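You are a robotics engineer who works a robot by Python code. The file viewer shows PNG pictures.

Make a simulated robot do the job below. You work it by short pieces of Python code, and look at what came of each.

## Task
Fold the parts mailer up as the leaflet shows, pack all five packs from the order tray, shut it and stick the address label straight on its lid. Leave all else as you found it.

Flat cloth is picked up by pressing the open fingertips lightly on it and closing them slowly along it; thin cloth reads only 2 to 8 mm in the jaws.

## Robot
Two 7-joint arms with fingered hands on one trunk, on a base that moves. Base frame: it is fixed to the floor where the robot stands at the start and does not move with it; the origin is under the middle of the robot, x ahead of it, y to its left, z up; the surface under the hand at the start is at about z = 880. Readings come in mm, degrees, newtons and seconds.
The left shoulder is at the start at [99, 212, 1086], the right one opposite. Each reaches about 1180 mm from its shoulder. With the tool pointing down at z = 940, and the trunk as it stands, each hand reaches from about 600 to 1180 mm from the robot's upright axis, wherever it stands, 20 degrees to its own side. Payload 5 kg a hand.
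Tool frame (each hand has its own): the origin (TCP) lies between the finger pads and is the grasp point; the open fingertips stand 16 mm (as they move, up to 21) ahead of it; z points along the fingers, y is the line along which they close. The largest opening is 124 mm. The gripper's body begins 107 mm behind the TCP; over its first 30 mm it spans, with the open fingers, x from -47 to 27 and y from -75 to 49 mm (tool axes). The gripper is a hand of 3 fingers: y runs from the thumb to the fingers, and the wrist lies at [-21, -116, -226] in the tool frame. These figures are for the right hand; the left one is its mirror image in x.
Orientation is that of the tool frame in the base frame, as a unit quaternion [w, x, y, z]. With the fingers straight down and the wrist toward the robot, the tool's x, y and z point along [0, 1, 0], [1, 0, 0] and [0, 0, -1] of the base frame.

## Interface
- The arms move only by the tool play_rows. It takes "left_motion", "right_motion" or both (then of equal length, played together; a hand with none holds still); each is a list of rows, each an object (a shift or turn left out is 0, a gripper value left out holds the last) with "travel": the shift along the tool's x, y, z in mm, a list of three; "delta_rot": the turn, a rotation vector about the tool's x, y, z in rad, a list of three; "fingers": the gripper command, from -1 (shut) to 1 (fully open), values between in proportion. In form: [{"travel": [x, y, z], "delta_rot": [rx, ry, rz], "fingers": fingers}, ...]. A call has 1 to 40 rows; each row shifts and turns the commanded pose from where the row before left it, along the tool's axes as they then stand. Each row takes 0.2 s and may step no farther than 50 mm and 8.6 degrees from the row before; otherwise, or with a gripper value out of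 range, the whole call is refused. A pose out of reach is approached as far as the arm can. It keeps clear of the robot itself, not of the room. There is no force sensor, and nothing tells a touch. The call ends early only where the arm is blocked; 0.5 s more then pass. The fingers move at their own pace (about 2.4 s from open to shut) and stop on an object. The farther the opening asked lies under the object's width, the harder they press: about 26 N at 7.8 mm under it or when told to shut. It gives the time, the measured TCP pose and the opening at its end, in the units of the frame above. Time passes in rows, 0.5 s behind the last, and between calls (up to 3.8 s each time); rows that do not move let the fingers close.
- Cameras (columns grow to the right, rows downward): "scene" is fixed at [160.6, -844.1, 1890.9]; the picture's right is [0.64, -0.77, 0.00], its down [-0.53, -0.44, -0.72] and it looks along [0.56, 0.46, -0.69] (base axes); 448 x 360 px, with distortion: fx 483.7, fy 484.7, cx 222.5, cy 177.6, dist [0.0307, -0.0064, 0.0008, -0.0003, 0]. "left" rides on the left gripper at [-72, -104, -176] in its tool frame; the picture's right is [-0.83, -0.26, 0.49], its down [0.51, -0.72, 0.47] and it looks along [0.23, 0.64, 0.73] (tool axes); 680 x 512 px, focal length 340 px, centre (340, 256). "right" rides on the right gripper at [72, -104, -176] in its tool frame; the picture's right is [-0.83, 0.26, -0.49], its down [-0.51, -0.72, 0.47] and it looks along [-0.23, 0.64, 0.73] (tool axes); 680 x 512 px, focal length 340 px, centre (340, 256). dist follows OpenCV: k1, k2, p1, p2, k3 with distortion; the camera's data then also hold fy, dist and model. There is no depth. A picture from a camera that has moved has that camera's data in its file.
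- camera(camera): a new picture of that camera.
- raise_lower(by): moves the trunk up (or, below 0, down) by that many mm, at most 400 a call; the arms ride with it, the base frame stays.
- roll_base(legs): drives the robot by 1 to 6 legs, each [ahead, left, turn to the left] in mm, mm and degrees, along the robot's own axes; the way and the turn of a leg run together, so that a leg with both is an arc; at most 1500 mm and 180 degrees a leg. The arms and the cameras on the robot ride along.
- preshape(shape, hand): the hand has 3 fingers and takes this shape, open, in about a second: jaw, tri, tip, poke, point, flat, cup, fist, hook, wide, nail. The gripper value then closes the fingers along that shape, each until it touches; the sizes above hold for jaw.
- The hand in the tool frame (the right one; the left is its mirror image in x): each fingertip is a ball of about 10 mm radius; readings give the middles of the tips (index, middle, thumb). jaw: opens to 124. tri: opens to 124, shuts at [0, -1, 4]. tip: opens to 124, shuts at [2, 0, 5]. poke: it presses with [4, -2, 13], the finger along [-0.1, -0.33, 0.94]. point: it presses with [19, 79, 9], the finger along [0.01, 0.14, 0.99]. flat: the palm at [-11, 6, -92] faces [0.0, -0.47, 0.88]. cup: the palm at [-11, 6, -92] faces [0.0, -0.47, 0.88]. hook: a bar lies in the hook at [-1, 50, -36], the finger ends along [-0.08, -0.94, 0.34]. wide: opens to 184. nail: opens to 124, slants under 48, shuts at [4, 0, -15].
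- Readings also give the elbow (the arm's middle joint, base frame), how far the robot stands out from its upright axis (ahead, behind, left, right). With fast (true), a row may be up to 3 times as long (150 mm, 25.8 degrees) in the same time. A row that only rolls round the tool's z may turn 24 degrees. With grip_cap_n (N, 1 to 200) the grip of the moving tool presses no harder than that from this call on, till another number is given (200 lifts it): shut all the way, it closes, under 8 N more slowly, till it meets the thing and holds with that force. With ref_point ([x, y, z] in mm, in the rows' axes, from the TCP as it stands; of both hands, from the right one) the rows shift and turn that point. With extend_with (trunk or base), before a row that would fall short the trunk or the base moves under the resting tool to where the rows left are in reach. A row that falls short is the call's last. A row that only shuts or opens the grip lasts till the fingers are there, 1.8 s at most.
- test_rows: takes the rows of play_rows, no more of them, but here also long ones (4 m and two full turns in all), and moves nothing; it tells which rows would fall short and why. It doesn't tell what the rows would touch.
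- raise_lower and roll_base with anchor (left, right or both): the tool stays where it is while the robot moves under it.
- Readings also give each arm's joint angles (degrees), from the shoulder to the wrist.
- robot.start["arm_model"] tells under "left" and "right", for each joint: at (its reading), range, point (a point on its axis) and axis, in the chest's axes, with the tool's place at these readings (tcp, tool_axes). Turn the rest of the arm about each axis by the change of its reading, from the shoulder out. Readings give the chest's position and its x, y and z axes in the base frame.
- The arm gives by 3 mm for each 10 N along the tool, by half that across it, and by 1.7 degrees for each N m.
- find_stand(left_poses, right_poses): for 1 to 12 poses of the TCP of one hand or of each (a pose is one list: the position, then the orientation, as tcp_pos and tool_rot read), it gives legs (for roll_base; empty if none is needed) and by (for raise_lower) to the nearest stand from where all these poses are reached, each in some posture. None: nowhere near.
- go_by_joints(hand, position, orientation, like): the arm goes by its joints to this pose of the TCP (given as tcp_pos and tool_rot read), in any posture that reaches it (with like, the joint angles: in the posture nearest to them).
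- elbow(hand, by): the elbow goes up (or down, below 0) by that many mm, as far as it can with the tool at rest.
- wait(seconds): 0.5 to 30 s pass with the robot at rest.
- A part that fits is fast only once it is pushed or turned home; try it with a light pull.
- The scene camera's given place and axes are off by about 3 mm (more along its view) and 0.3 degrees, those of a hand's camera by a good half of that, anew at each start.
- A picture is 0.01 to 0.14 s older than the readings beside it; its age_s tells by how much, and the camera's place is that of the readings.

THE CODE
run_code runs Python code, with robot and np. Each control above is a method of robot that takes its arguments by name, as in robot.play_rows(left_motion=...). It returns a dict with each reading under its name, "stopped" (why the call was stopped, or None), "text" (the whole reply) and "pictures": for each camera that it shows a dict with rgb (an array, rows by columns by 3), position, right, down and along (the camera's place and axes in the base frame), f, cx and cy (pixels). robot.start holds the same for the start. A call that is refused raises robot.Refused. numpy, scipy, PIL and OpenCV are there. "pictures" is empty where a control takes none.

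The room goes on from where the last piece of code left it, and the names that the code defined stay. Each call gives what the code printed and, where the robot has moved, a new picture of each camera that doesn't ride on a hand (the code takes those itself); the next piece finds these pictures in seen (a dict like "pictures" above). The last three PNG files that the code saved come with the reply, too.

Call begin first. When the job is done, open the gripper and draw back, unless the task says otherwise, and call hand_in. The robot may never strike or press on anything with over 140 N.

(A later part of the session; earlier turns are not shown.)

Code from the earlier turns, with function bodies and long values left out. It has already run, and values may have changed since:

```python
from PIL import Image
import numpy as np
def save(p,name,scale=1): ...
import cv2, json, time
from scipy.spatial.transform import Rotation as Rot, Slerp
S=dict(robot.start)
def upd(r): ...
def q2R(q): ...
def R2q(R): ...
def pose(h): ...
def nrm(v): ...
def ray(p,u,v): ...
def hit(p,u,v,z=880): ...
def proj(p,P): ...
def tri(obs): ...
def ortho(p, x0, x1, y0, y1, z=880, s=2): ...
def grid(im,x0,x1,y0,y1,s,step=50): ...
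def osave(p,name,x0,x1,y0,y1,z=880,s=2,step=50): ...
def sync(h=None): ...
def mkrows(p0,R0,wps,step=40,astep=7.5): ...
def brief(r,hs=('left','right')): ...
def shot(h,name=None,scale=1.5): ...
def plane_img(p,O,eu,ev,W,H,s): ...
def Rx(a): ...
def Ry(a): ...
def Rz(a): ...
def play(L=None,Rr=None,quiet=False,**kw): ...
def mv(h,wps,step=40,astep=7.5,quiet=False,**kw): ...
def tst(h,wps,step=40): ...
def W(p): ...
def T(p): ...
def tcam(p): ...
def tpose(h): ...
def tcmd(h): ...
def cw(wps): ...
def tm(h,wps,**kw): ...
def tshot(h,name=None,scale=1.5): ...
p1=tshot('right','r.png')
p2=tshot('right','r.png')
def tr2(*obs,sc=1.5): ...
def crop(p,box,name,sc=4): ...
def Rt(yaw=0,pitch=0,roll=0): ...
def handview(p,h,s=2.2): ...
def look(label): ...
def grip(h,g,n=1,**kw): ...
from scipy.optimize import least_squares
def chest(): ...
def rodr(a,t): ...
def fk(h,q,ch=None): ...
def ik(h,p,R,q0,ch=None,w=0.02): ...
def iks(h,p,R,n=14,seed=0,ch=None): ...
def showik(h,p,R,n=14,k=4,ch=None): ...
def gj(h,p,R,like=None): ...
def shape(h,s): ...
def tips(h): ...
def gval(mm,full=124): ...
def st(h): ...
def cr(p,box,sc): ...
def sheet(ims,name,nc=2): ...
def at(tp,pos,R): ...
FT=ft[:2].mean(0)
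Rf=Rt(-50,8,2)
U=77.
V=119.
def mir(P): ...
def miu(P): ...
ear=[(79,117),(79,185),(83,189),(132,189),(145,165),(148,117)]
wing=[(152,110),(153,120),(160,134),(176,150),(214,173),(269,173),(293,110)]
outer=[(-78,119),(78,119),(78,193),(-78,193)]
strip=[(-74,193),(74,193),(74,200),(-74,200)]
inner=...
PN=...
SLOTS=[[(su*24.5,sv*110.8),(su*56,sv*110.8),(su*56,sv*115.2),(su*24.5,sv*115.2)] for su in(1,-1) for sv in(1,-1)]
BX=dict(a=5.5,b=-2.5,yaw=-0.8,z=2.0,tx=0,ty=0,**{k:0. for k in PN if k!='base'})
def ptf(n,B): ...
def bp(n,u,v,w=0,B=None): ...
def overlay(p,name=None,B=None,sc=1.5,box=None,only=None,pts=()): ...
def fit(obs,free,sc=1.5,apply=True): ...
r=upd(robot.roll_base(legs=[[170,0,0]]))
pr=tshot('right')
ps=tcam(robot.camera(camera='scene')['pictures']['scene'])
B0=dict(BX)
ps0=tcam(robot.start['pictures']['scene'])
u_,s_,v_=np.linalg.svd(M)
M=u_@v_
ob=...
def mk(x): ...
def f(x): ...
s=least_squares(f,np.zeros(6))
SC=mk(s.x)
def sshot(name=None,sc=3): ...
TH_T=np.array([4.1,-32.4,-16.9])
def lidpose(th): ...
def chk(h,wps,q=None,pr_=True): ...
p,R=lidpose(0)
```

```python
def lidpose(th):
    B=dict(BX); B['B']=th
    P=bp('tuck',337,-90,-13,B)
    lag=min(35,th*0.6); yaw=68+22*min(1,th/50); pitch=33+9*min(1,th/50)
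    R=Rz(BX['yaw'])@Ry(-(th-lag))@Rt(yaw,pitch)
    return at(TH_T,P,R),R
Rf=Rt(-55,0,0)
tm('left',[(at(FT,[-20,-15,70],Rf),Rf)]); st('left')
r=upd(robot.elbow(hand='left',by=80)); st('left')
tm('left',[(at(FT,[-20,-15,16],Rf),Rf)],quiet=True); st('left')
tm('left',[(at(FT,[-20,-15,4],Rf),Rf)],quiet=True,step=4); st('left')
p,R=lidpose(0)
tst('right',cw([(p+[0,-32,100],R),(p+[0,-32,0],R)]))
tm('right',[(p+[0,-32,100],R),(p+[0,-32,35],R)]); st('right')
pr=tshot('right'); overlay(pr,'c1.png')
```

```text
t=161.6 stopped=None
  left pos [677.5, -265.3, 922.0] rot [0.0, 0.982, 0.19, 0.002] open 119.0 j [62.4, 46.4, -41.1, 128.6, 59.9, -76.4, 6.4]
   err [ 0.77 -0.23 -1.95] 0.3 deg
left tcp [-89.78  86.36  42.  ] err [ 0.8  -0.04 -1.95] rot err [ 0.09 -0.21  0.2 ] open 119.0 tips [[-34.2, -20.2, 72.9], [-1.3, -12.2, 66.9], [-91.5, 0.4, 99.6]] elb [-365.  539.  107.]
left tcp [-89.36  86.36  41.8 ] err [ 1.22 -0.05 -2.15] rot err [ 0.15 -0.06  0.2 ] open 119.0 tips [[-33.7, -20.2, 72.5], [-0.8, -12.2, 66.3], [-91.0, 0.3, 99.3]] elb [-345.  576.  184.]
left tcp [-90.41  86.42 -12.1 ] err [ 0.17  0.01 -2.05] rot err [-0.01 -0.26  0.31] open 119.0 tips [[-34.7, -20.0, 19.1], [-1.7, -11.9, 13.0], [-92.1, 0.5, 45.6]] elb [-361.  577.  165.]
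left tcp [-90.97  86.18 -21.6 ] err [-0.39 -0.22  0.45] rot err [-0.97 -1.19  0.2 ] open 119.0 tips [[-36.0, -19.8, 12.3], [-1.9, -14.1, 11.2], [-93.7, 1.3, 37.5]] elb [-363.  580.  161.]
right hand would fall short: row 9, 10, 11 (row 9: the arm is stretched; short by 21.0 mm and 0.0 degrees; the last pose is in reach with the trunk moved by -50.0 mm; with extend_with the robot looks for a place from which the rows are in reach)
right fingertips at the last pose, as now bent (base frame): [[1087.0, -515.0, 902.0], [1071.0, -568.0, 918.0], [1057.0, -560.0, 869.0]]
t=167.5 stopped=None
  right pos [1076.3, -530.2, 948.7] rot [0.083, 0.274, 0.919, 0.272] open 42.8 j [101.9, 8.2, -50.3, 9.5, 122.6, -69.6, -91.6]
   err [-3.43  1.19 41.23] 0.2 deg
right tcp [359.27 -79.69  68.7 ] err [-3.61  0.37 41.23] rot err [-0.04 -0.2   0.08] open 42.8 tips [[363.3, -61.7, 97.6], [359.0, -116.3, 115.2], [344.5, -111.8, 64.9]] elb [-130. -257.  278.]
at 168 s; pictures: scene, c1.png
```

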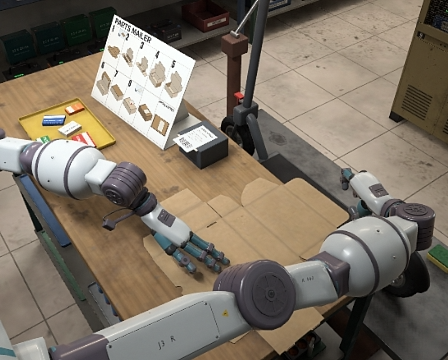

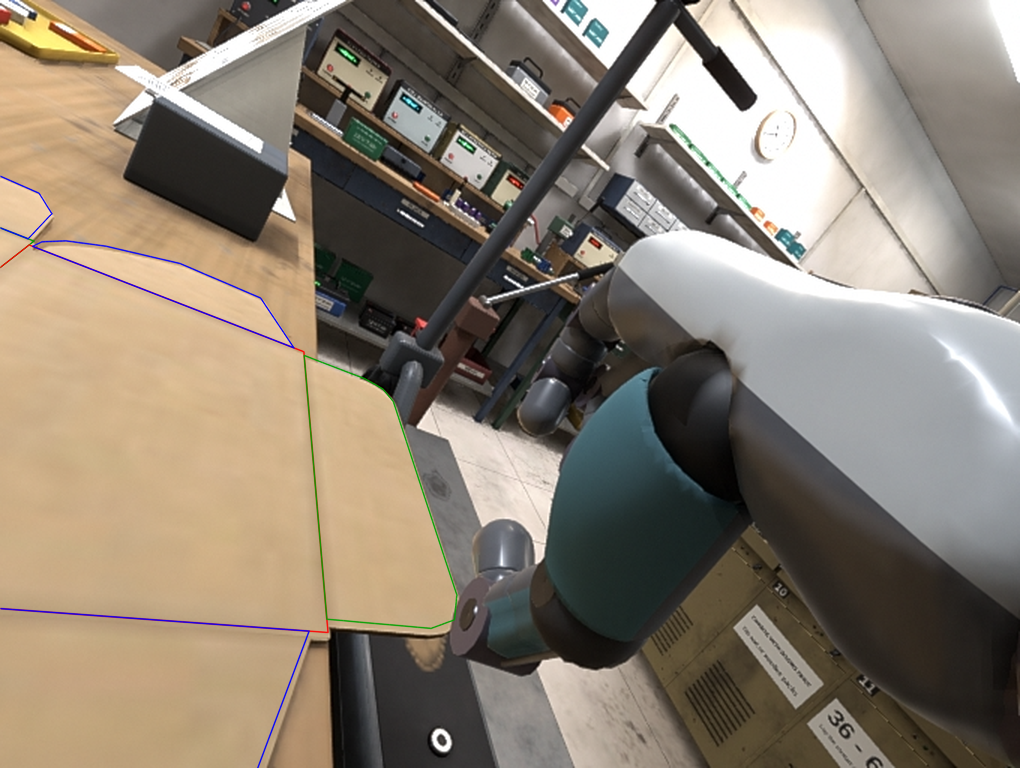

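```python
sync('right')
tm('left',[(at(FT,[-20,-15,35],Rf),Rf)],quiet=True)
r=upd(robot.raise_lower(by=-60,anchor='both')); brief(r); 
r=upd(robot.roll_base(legs=[[35,0,0]],anchor='both')); brief(r); sync(); print(chest()[0]); st('left'); st('right')
p,R=lidpose(0)
tst('right',cw([(p+[0,-34,60],R),(p+[0,-34,0],R),(p,R)]+[lidpose(t) for t in range(8,131,8)]))
```

```text
t=172.1 stopped=None
  left pos [676.5, -263.3, 887.6] rot [0.0, 0.982, 0.19, 0.002] open 119.0 j [80.2, 54.0, -54.9, 130.9, 64.5, -68.7, 13.5]
  right pos [1077.9, -529.3, 949.6] rot [0.083, 0.274, 0.919, 0.272] open 42.8 j [103.4, 17.5, -51.9, 33.2, 120.0, -64.2, -76.6]
t=173.3 stopped=None
  left pos [677.1, -263.1, 886.7] rot [0.0, 0.982, 0.191, 0.002] open 119.0 j [78.4, 56.0, -54.5, 135.8, 62.7, -69.0, 16.7]
  right pos [1078.2, -528.5, 948.5] rot [0.082, 0.274, 0.919, 0.271] open 42.8 j [98.6, 24.0, -52.0, 49.1, 118.1, -59.6, -69.1]
[-564.79   -0.24  321.  ]
left tcp [-90.67  88.41   6.7 ] err [0. 0. 0.] rot err [0. 0. 0.] open 119.0 tips [[-34.9, -18.0, 37.6], [-2.8, -10.4, 30.9], [-92.3, 2.4, 64.3]] elb [-313.  591.  131.]
right tcp [360.73 -77.6   68.5 ] err [0. 0. 0.] rot err [0. 0. 0.] open 42.8 tips [[364.9, -59.6, 97.4], [360.5, -114.1, 115.1], [346.0, -109.7, 64.8]] elb [-129. -385.  163.]
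every row is in reach
right fingertips at the last pose, as now bent (base frame): [[630.0, -393.0, 1094.0], [610.0, -444.0, 1110.0], [661.0, -447.0, 1096.0]]
at 173 s; pictures: scene
```

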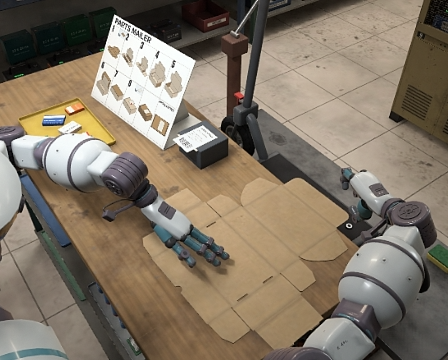

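```python
tm('left',[(at(FT,[-20,-15,16],Rf),Rf),(at(FT,[-20,-15,3],Rf),Rf,None,3)],quiet=True); st('left')
p,R=lidpose(0)
tm('right',[(p+[0,-38,40],R)],quiet=True); st('right')
tm('right',[(p+[0,-38,-2],R)],quiet=True,step=15); st('right')
pr=tshot('right'); overlay(pr,'c1.png')
```

```text
left tcp [-91.9   85.35 -20.9 ] err [-1.32 -1.06  2.15] rot err [-0.54 -0.75  0.09] open 119.0 tips [[-36.9, -20.9, 11.7], [-2.5, -16.4, 11.1], [-94.4, -0.0, 37.6]] elb [-325.  593.  118.]
right tcp [362.08 -87.24  33.1 ] err [-0.8  -1.19  0.63] rot err [-0.04 -0.2   0.08] open 42.8 tips [[366.2, -69.3, 62.0], [361.8, -123.9, 79.6], [347.3, -119.4, 29.3]] elb [-131. -375.  149.]
right tcp [363.6  -88.01  -9.1 ] err [ 0.72 -1.96  0.43] rot err [-0.04 -0.2   0.08] open 42.8 tips [[367.7, -70.1, 19.8], [363.3, -124.6, 37.4], [348.9, -120.1, -12.9]] elb [-130. -359.  130.]
at 177 s; pictures: scene, c1.png
```

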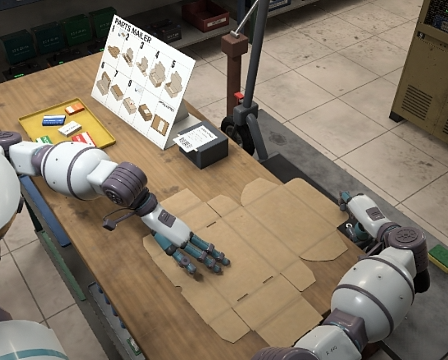

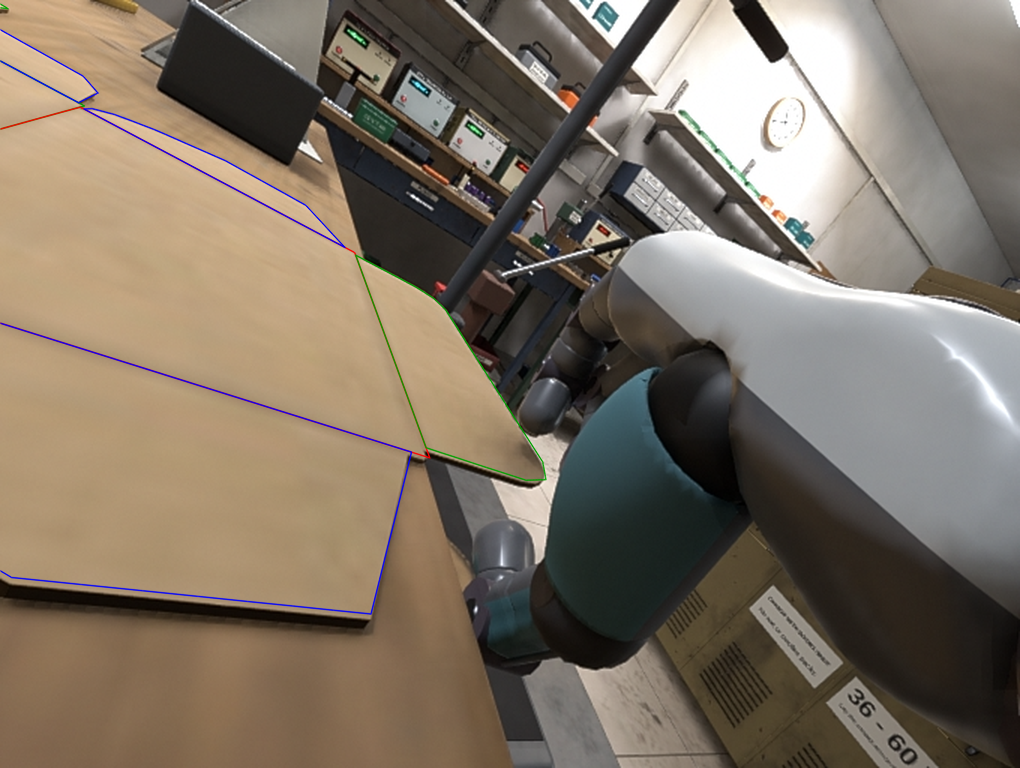

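```python
p,R=lidpose(0)
tm('right',[(p+[0,3,-2],R)],quiet=True,step=10); st('right')
def lp(t):
    p,R=lidpose(t); return p+[0,3,0],R
tm('right',[lp(t) for t in range(3,41,3)],quiet=True); st('right'); st('left')
BX['B']=39
pr=tshot('right'); overlay(pr,'c1.png'); overlay(sshot(),'c2.png',sc=3); overlay(tshot('left'),'c3.png')
```

```text
right tcp [362.77 -45.36  -7.2 ] err [-0.11 -0.31  2.33] rot err [-0.14 -0.08  0.1 ] open 42.8 tips [[366.9, -27.3, 21.7], [362.6, -81.9, 39.4], [348.0, -77.5, -10.9]] elb [-126. -347.  130.]
right tcp [298.64 -43.16 164.9 ] err [-1.7   1.02 -0.13] rot err [-0.17 -0.29  0.08] open 42.5 tips [[288.7, -28.7, 194.4], [297.3, -83.9, 207.8], [296.5, -77.4, 155.7]] elb [-132. -396.  160.]
left tcp [-91.3   84.56 -18.7 ] err [-0.72 -1.84  4.35] rot err [-1.56 -1.83  0.2 ] open 119.0 tips [[-36.7, -21.0, 16.9], [-4.3, -12.3, 9.9], [-94.7, 0.3, 41.2]] elb [-330.  594.  117.]
at 181 s; pictures: scene, c1.png, c2.png, c3.png
```

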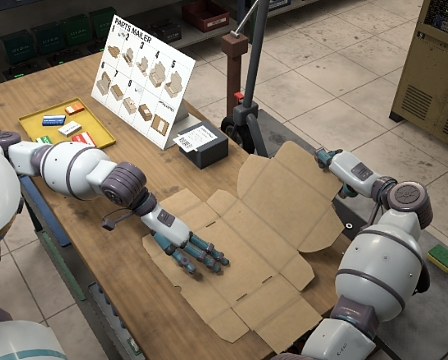

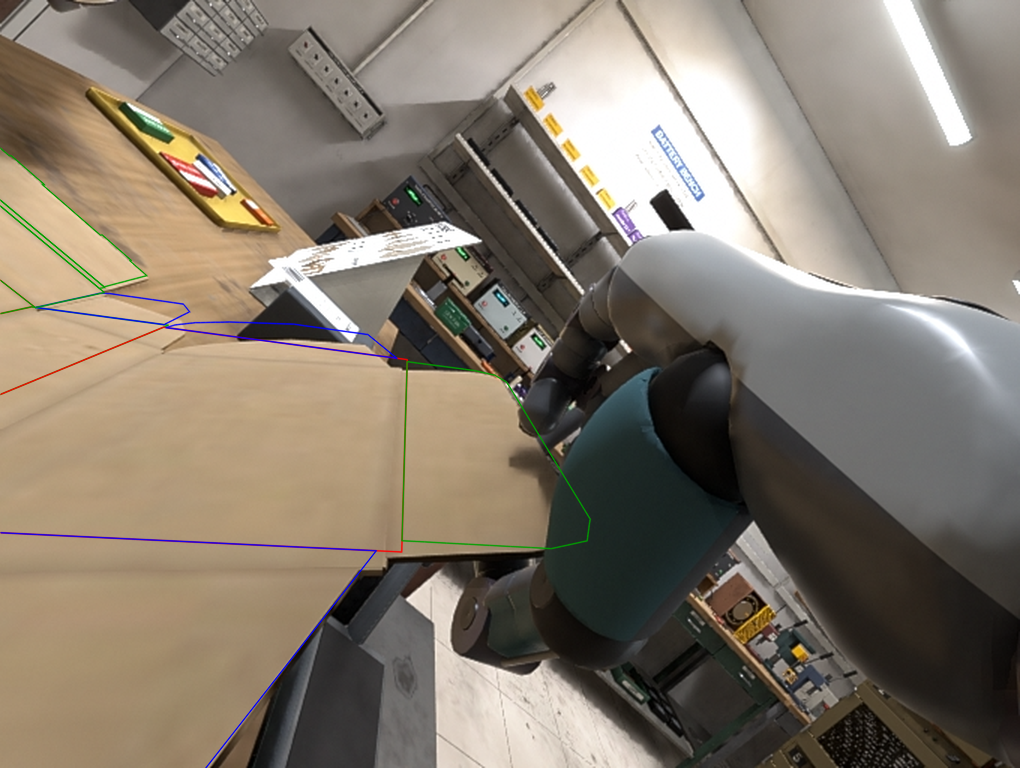

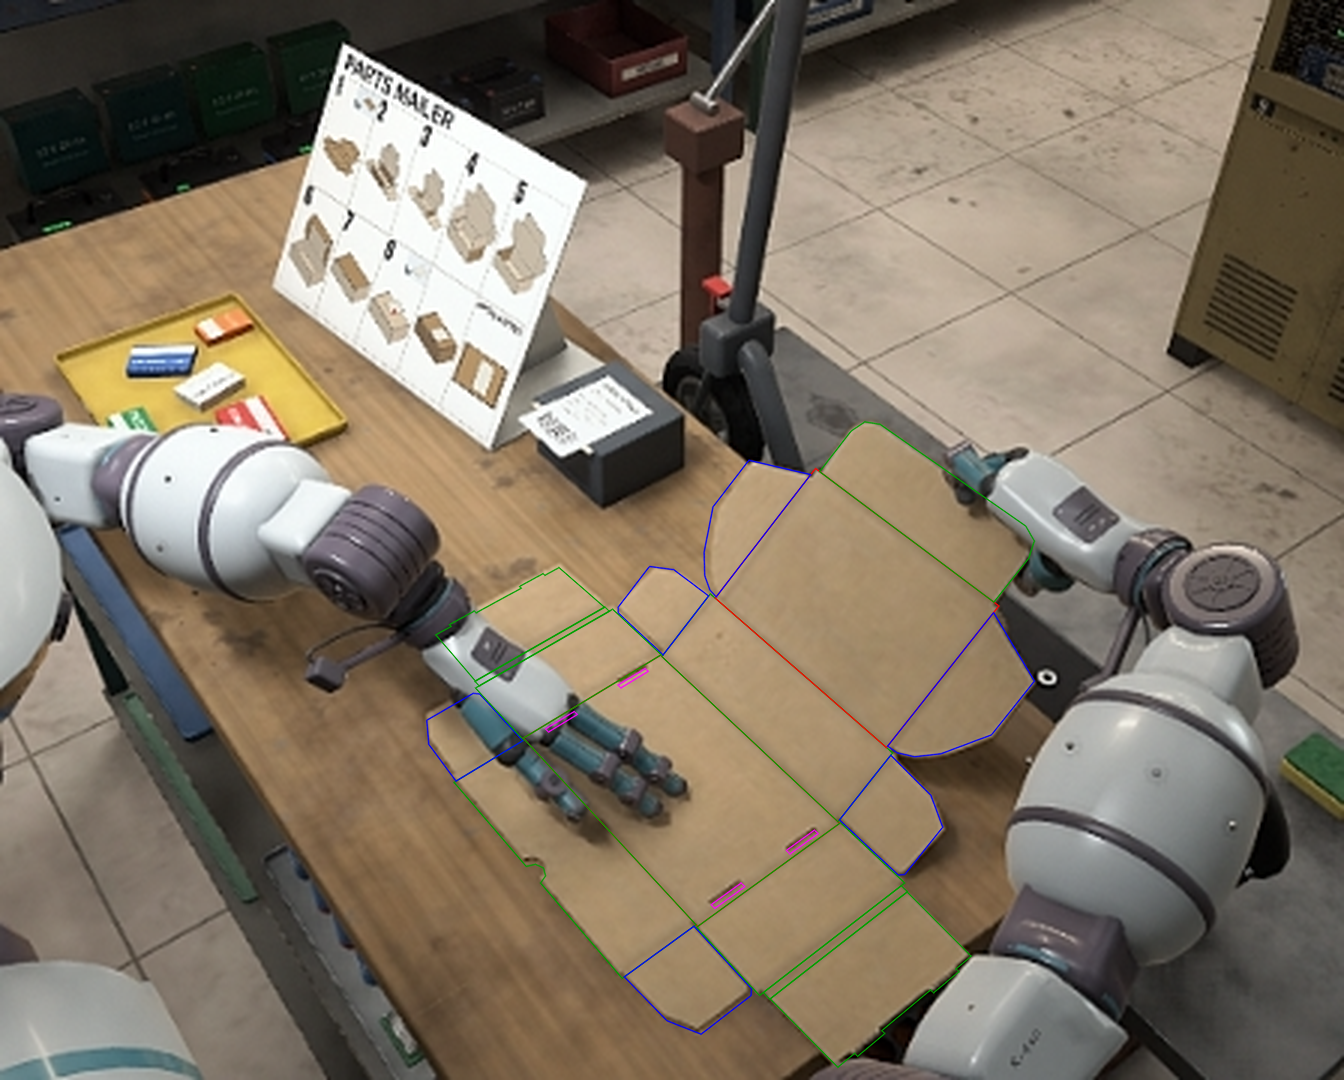

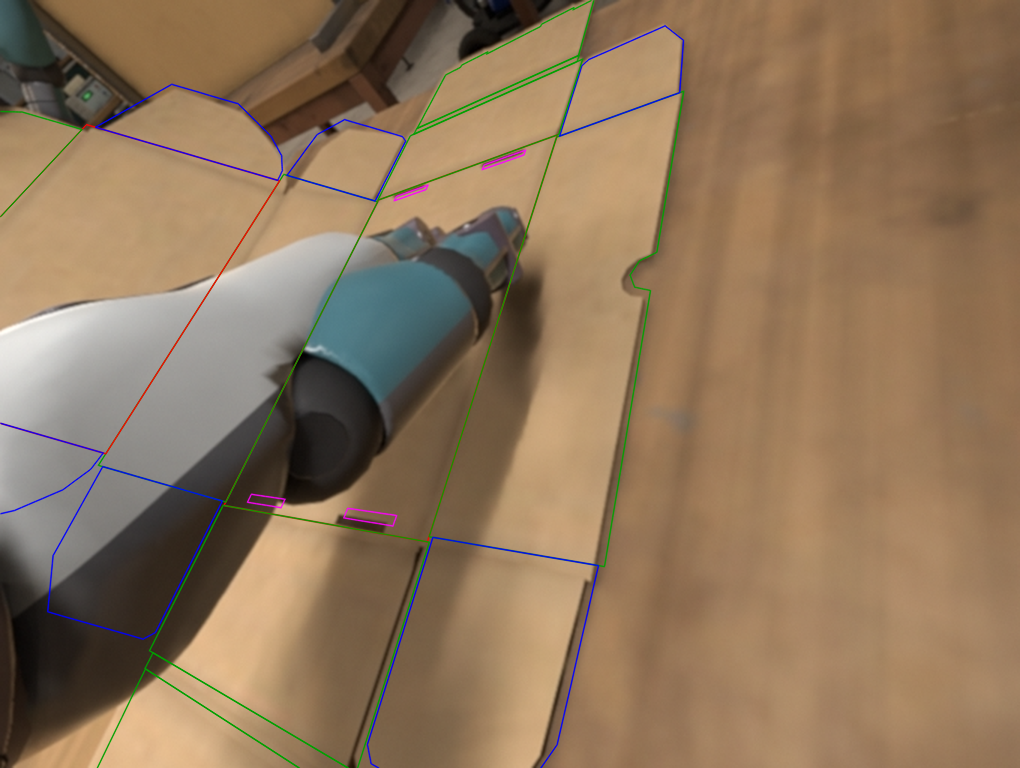

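```python
tm('right',[lp(t) for t in range(43,116,4)],quiet=True); st('right'); st('left')
BX['B']=115
overlay(sshot(),'c2.png',sc=3); overlay(tshot('right'),'c1.png')
```

```text
right tcp [-22.72 -58.19 250.9 ] err [-1.92 -3.22  2.14] rot err [ 0.09 -0.23 -0.12] open 42.5 tips [[-54.5, -45.7, 254.1], [-59.2, -100.8, 269.9], [-13.0, -92.1, 246.4]] elb [-360. -578.   65.]
left tcp [-91.42  85.05 -19.2 ] err [-0.84 -1.36  3.85] rot err [-1.34 -1.48  0.2 ] open 119.0 tips [[-36.6, -20.7, 15.6], [-5.1, -12.7, 9.0], [-94.5, 0.5, 40.4]] elb [-330.  594.  117.]
at 185 s; pictures: scene, c2.png, c1.png
```

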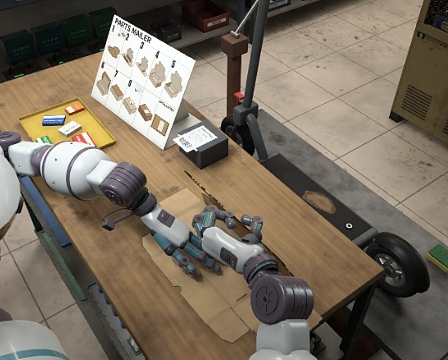

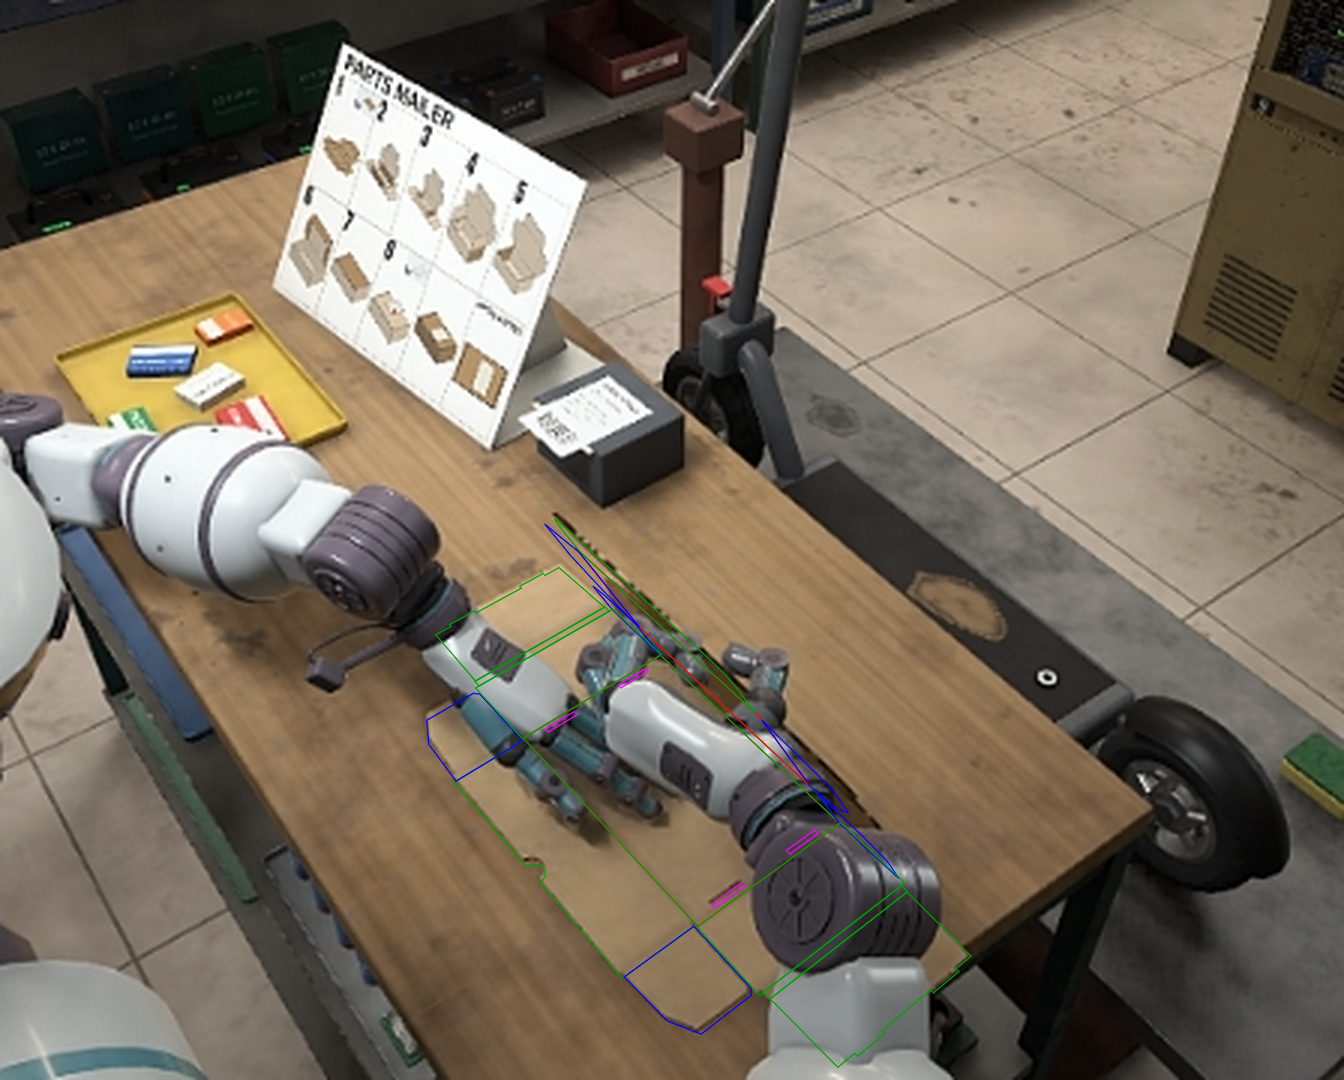

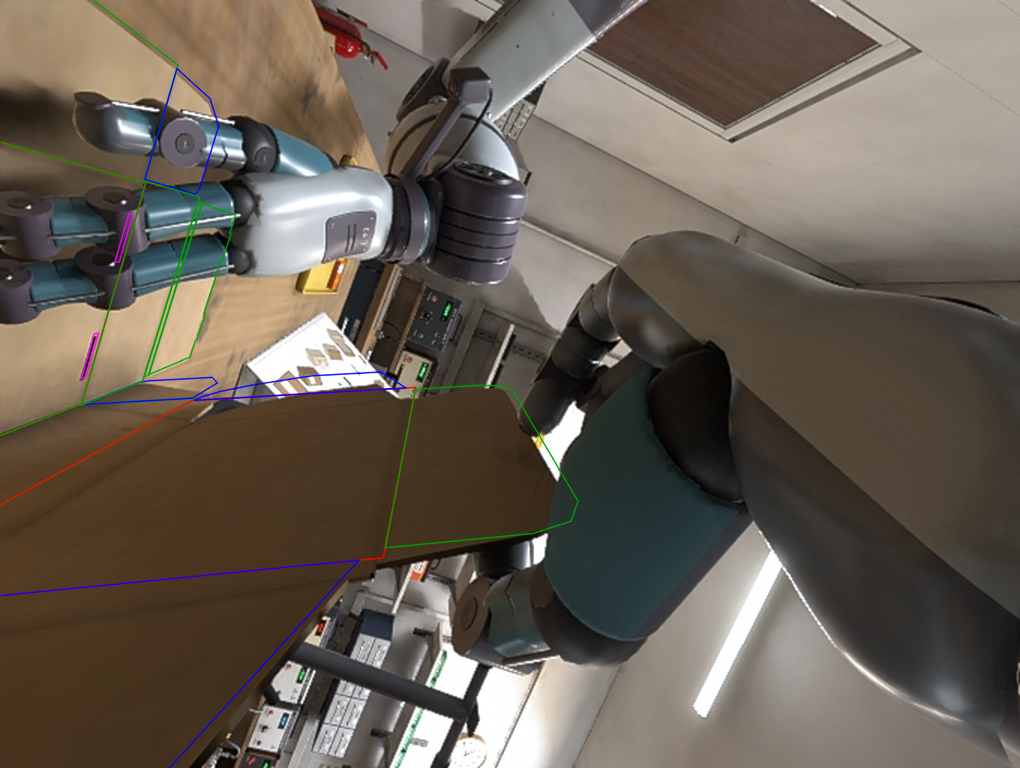

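```python
ims=[]
for t in [105,95,88,81]:
    tm('right',[lp(t+5),lp(t)],quiet=True); BX['B']=t
    ims.append(overlay(tshot('right'),sc=1))
sheet(ims,'c1.png')
```

```text
at 190 s; pictures: scene, c1.png
```

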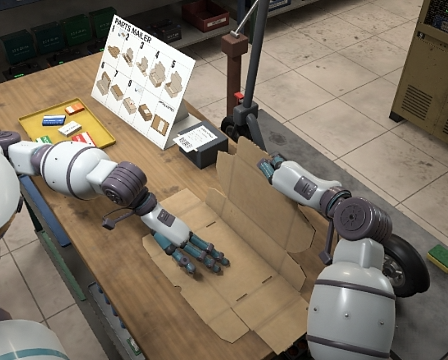

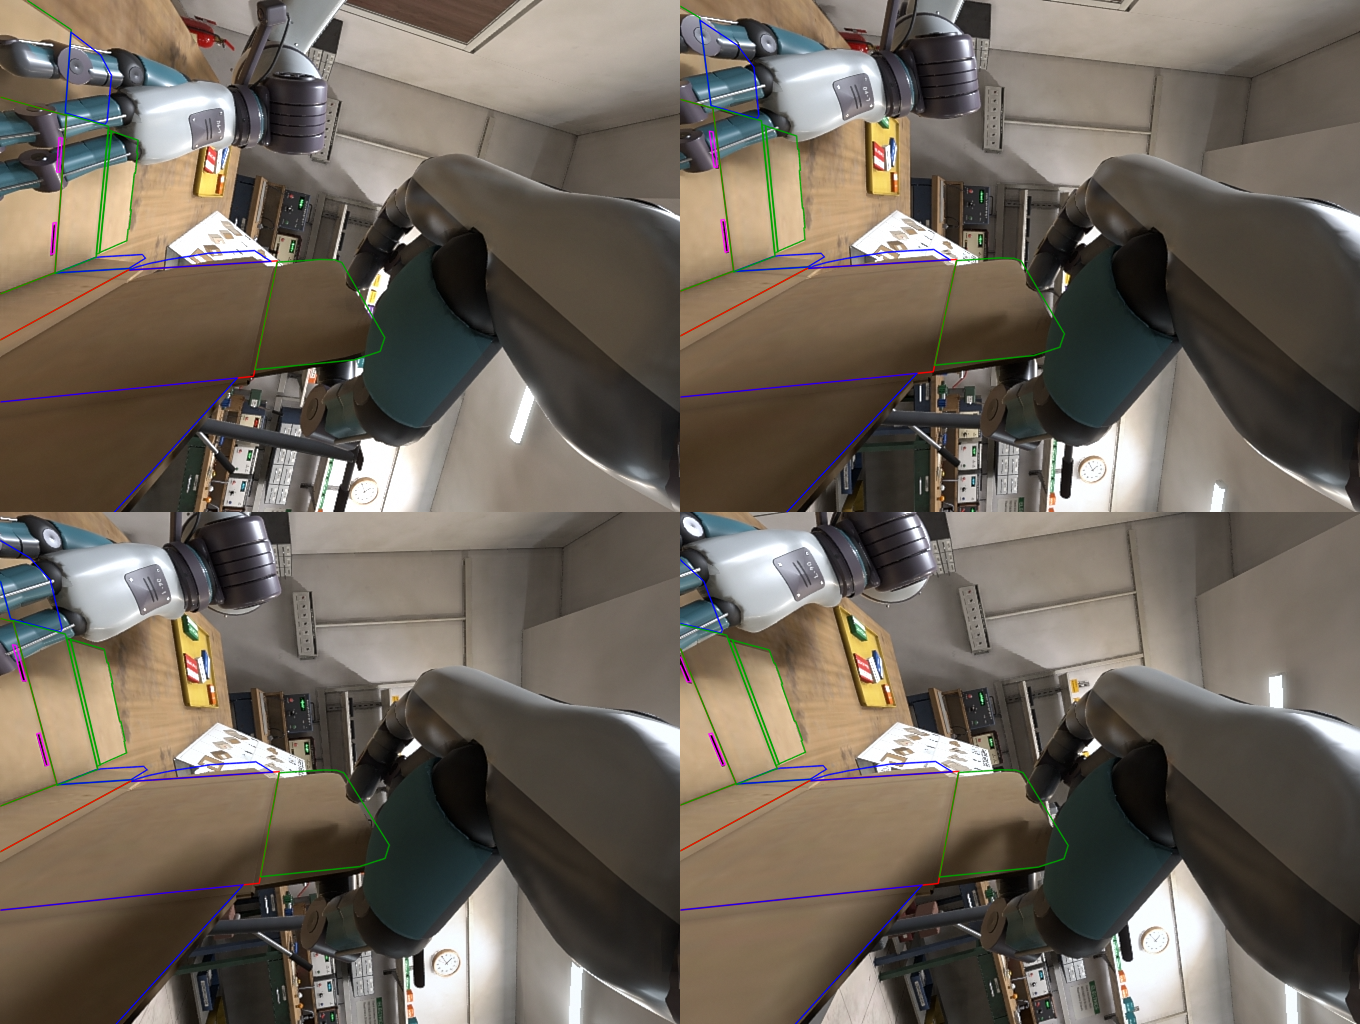

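```python
ims=[]
for t in [74,67,60,53]:
    tm('right',[lp(t+3.5),lp(t)],quiet=True); BX['B']=t
    ims.append(overlay(tshot('right'),sc=1))
sheet(ims,'c1.png')
```

```text
at 194 s; pictures: scene, c1.png
```

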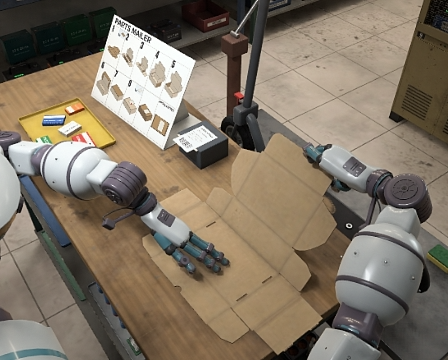

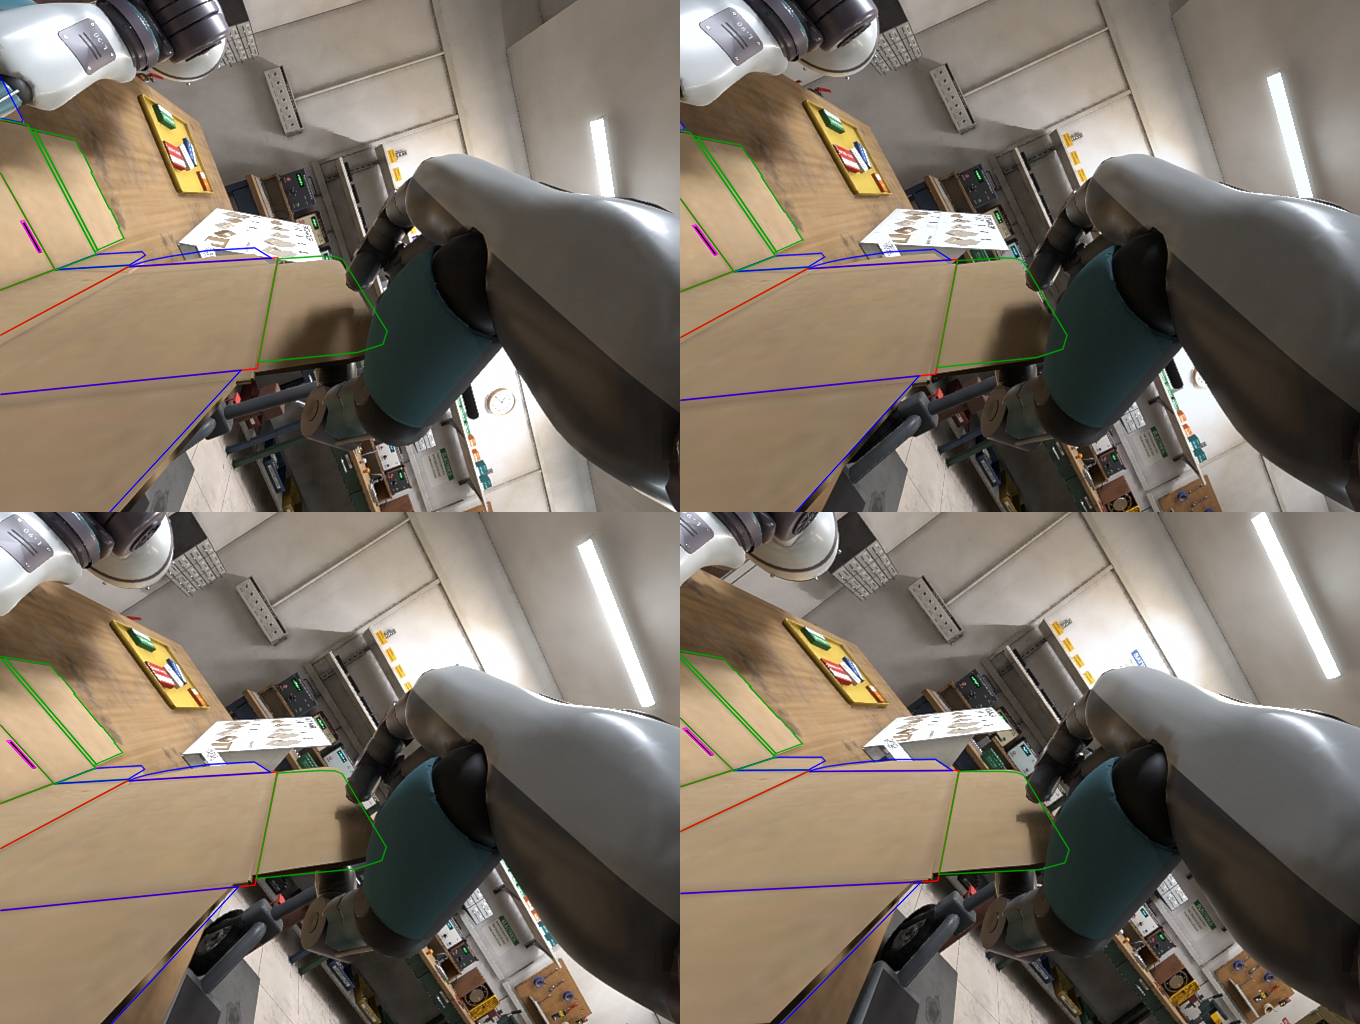

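```python
tm('left',[(at(FT,[-20,-15,40],Rf),Rf)],quiet=True)
Rf=Rt(-62,0,-6)
tm('left',[(at(FT,[-25,160,40],Rf),Rf)],quiet=True); st('left')
tm('left',[(at(FT,[-25,160,6],Rf),Rf,None,5)],quiet=True); st('left')
tm('right',[lp(t) for t in range(58,124,5)],quiet=True); st('right')
BX['B']=123; overlay(sshot(),'c2.png',sc=3); overlay(tshot('left'),'c3.png')
```

```text
left tcp [-86.01 267.8   15.6 ] err [-0.91 -0.18  1.54] rot err [-0.35 -0.49 -0.18] open 119.0 tips [[-41.8, 156.8, 49.1], [-9.3, 160.3, 39.3], [-93.6, 186.1, 78.7]] elb [-444.  673.  232.]
left tcp [-85.32 267.03 -17.4 ] err [-0.22 -0.94  2.54] rot err [-0.77 -0.65  0.07] open 119.0 tips [[-40.8, 156.5, 17.0], [-7.7, 158.3, 11.1], [-92.7, 185.8, 46.3]] elb [-447.  671.  225.]
right tcp [-54.  -58.9 230.5] err [ 0.09 -2.8  -1.05] rot err [-0.25 -0.05  0.19] open 42.6 tips [[-86.0, -46.6, 229.3], [-91.3, -101.2, 245.0], [-43.4, -93.7, 227.7]] elb [-399. -584.   47.]
at 201 s; pictures: scene, c2.png, c3.png
```

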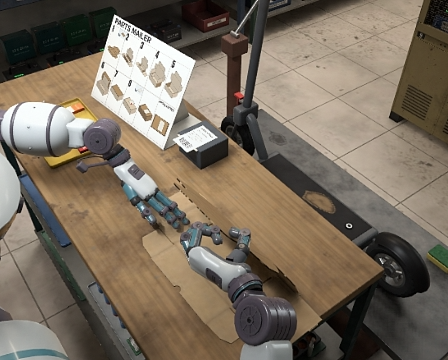

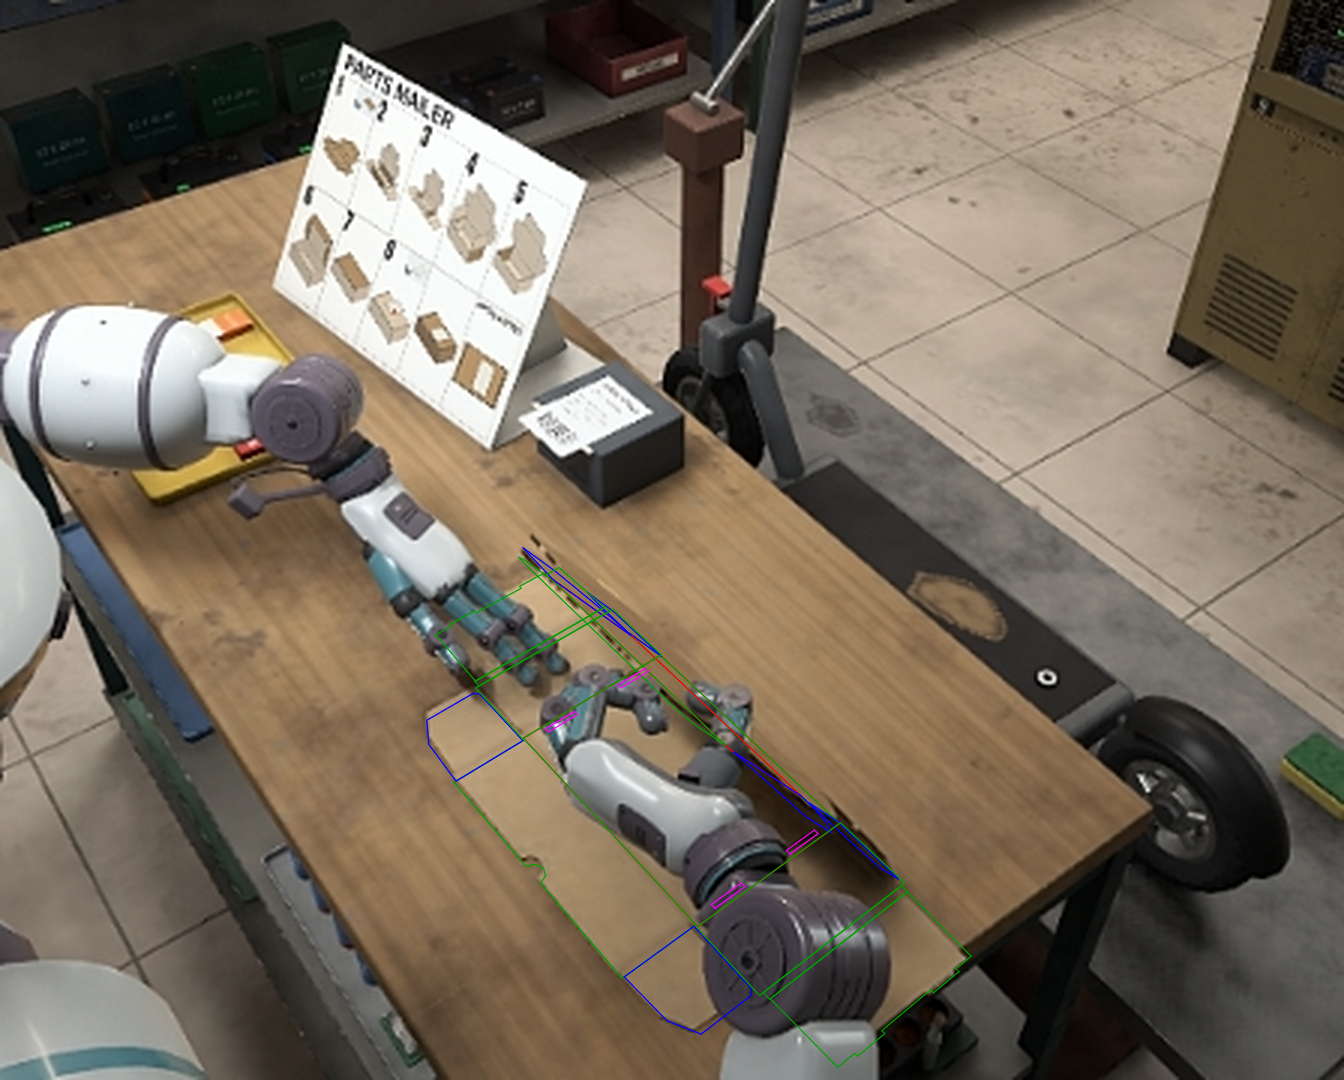

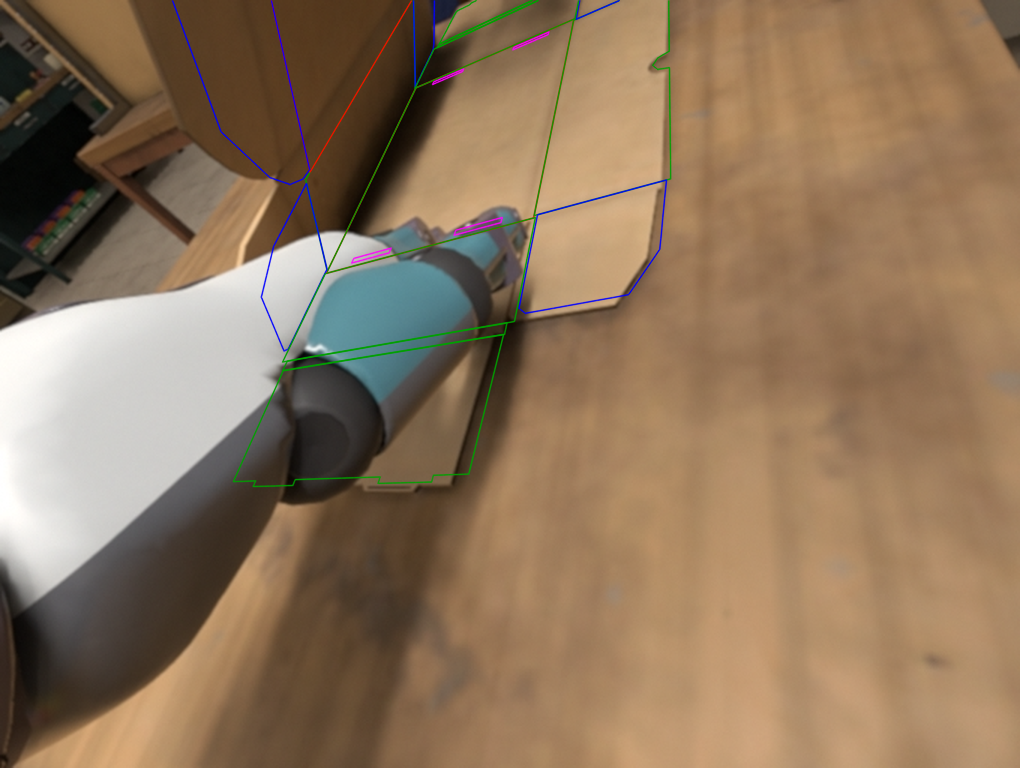

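```python
tst('right',cw([lp(t) for t in range(126,142,3)]))
tm('right',[lp(t) for t in range(126,142,3)],quiet=True); st('right')
upd(robot.wait(seconds=2))
BX.update(B=126,lid=21); pl=tshot('left'); overlay(pl,'c3.png'); overlay(sshot(),'c2.png',sc=3)
BX.update(lid=0)
ims=[]; t0=141
for t in [120,110,102,94]:
    tm('right',[lp(x) for x in np.arange(t0-3,t-.1,-3)]+[lp(t)],quiet=True); BX['B']=t; t0=t
    ims.append(overlay(tshot('right'),sc=1))
sheet(ims,'c1.png')
```

```text
every row is in reach
right fingertips at the last pose, as now bent (base frame): [[590.0, -383.0, 1046.0], [567.0, -434.0, 1060.0], [619.0, -437.0, 1058.0]]
right tcp [-117.72  -61.02  177.4 ] err [ 0.43 -2.73  0.25] rot err [ 0.   -0.17  0.23] open 43.4 tips [[-147.8, -48.6, 166.5], [-157.5, -103.5, 178.9], [-105.7, -96.8, 177.2]] elb [-505. -564.  -14.]
at 211 s; pictures: scene, c3.png, c2.png, c1.png
```

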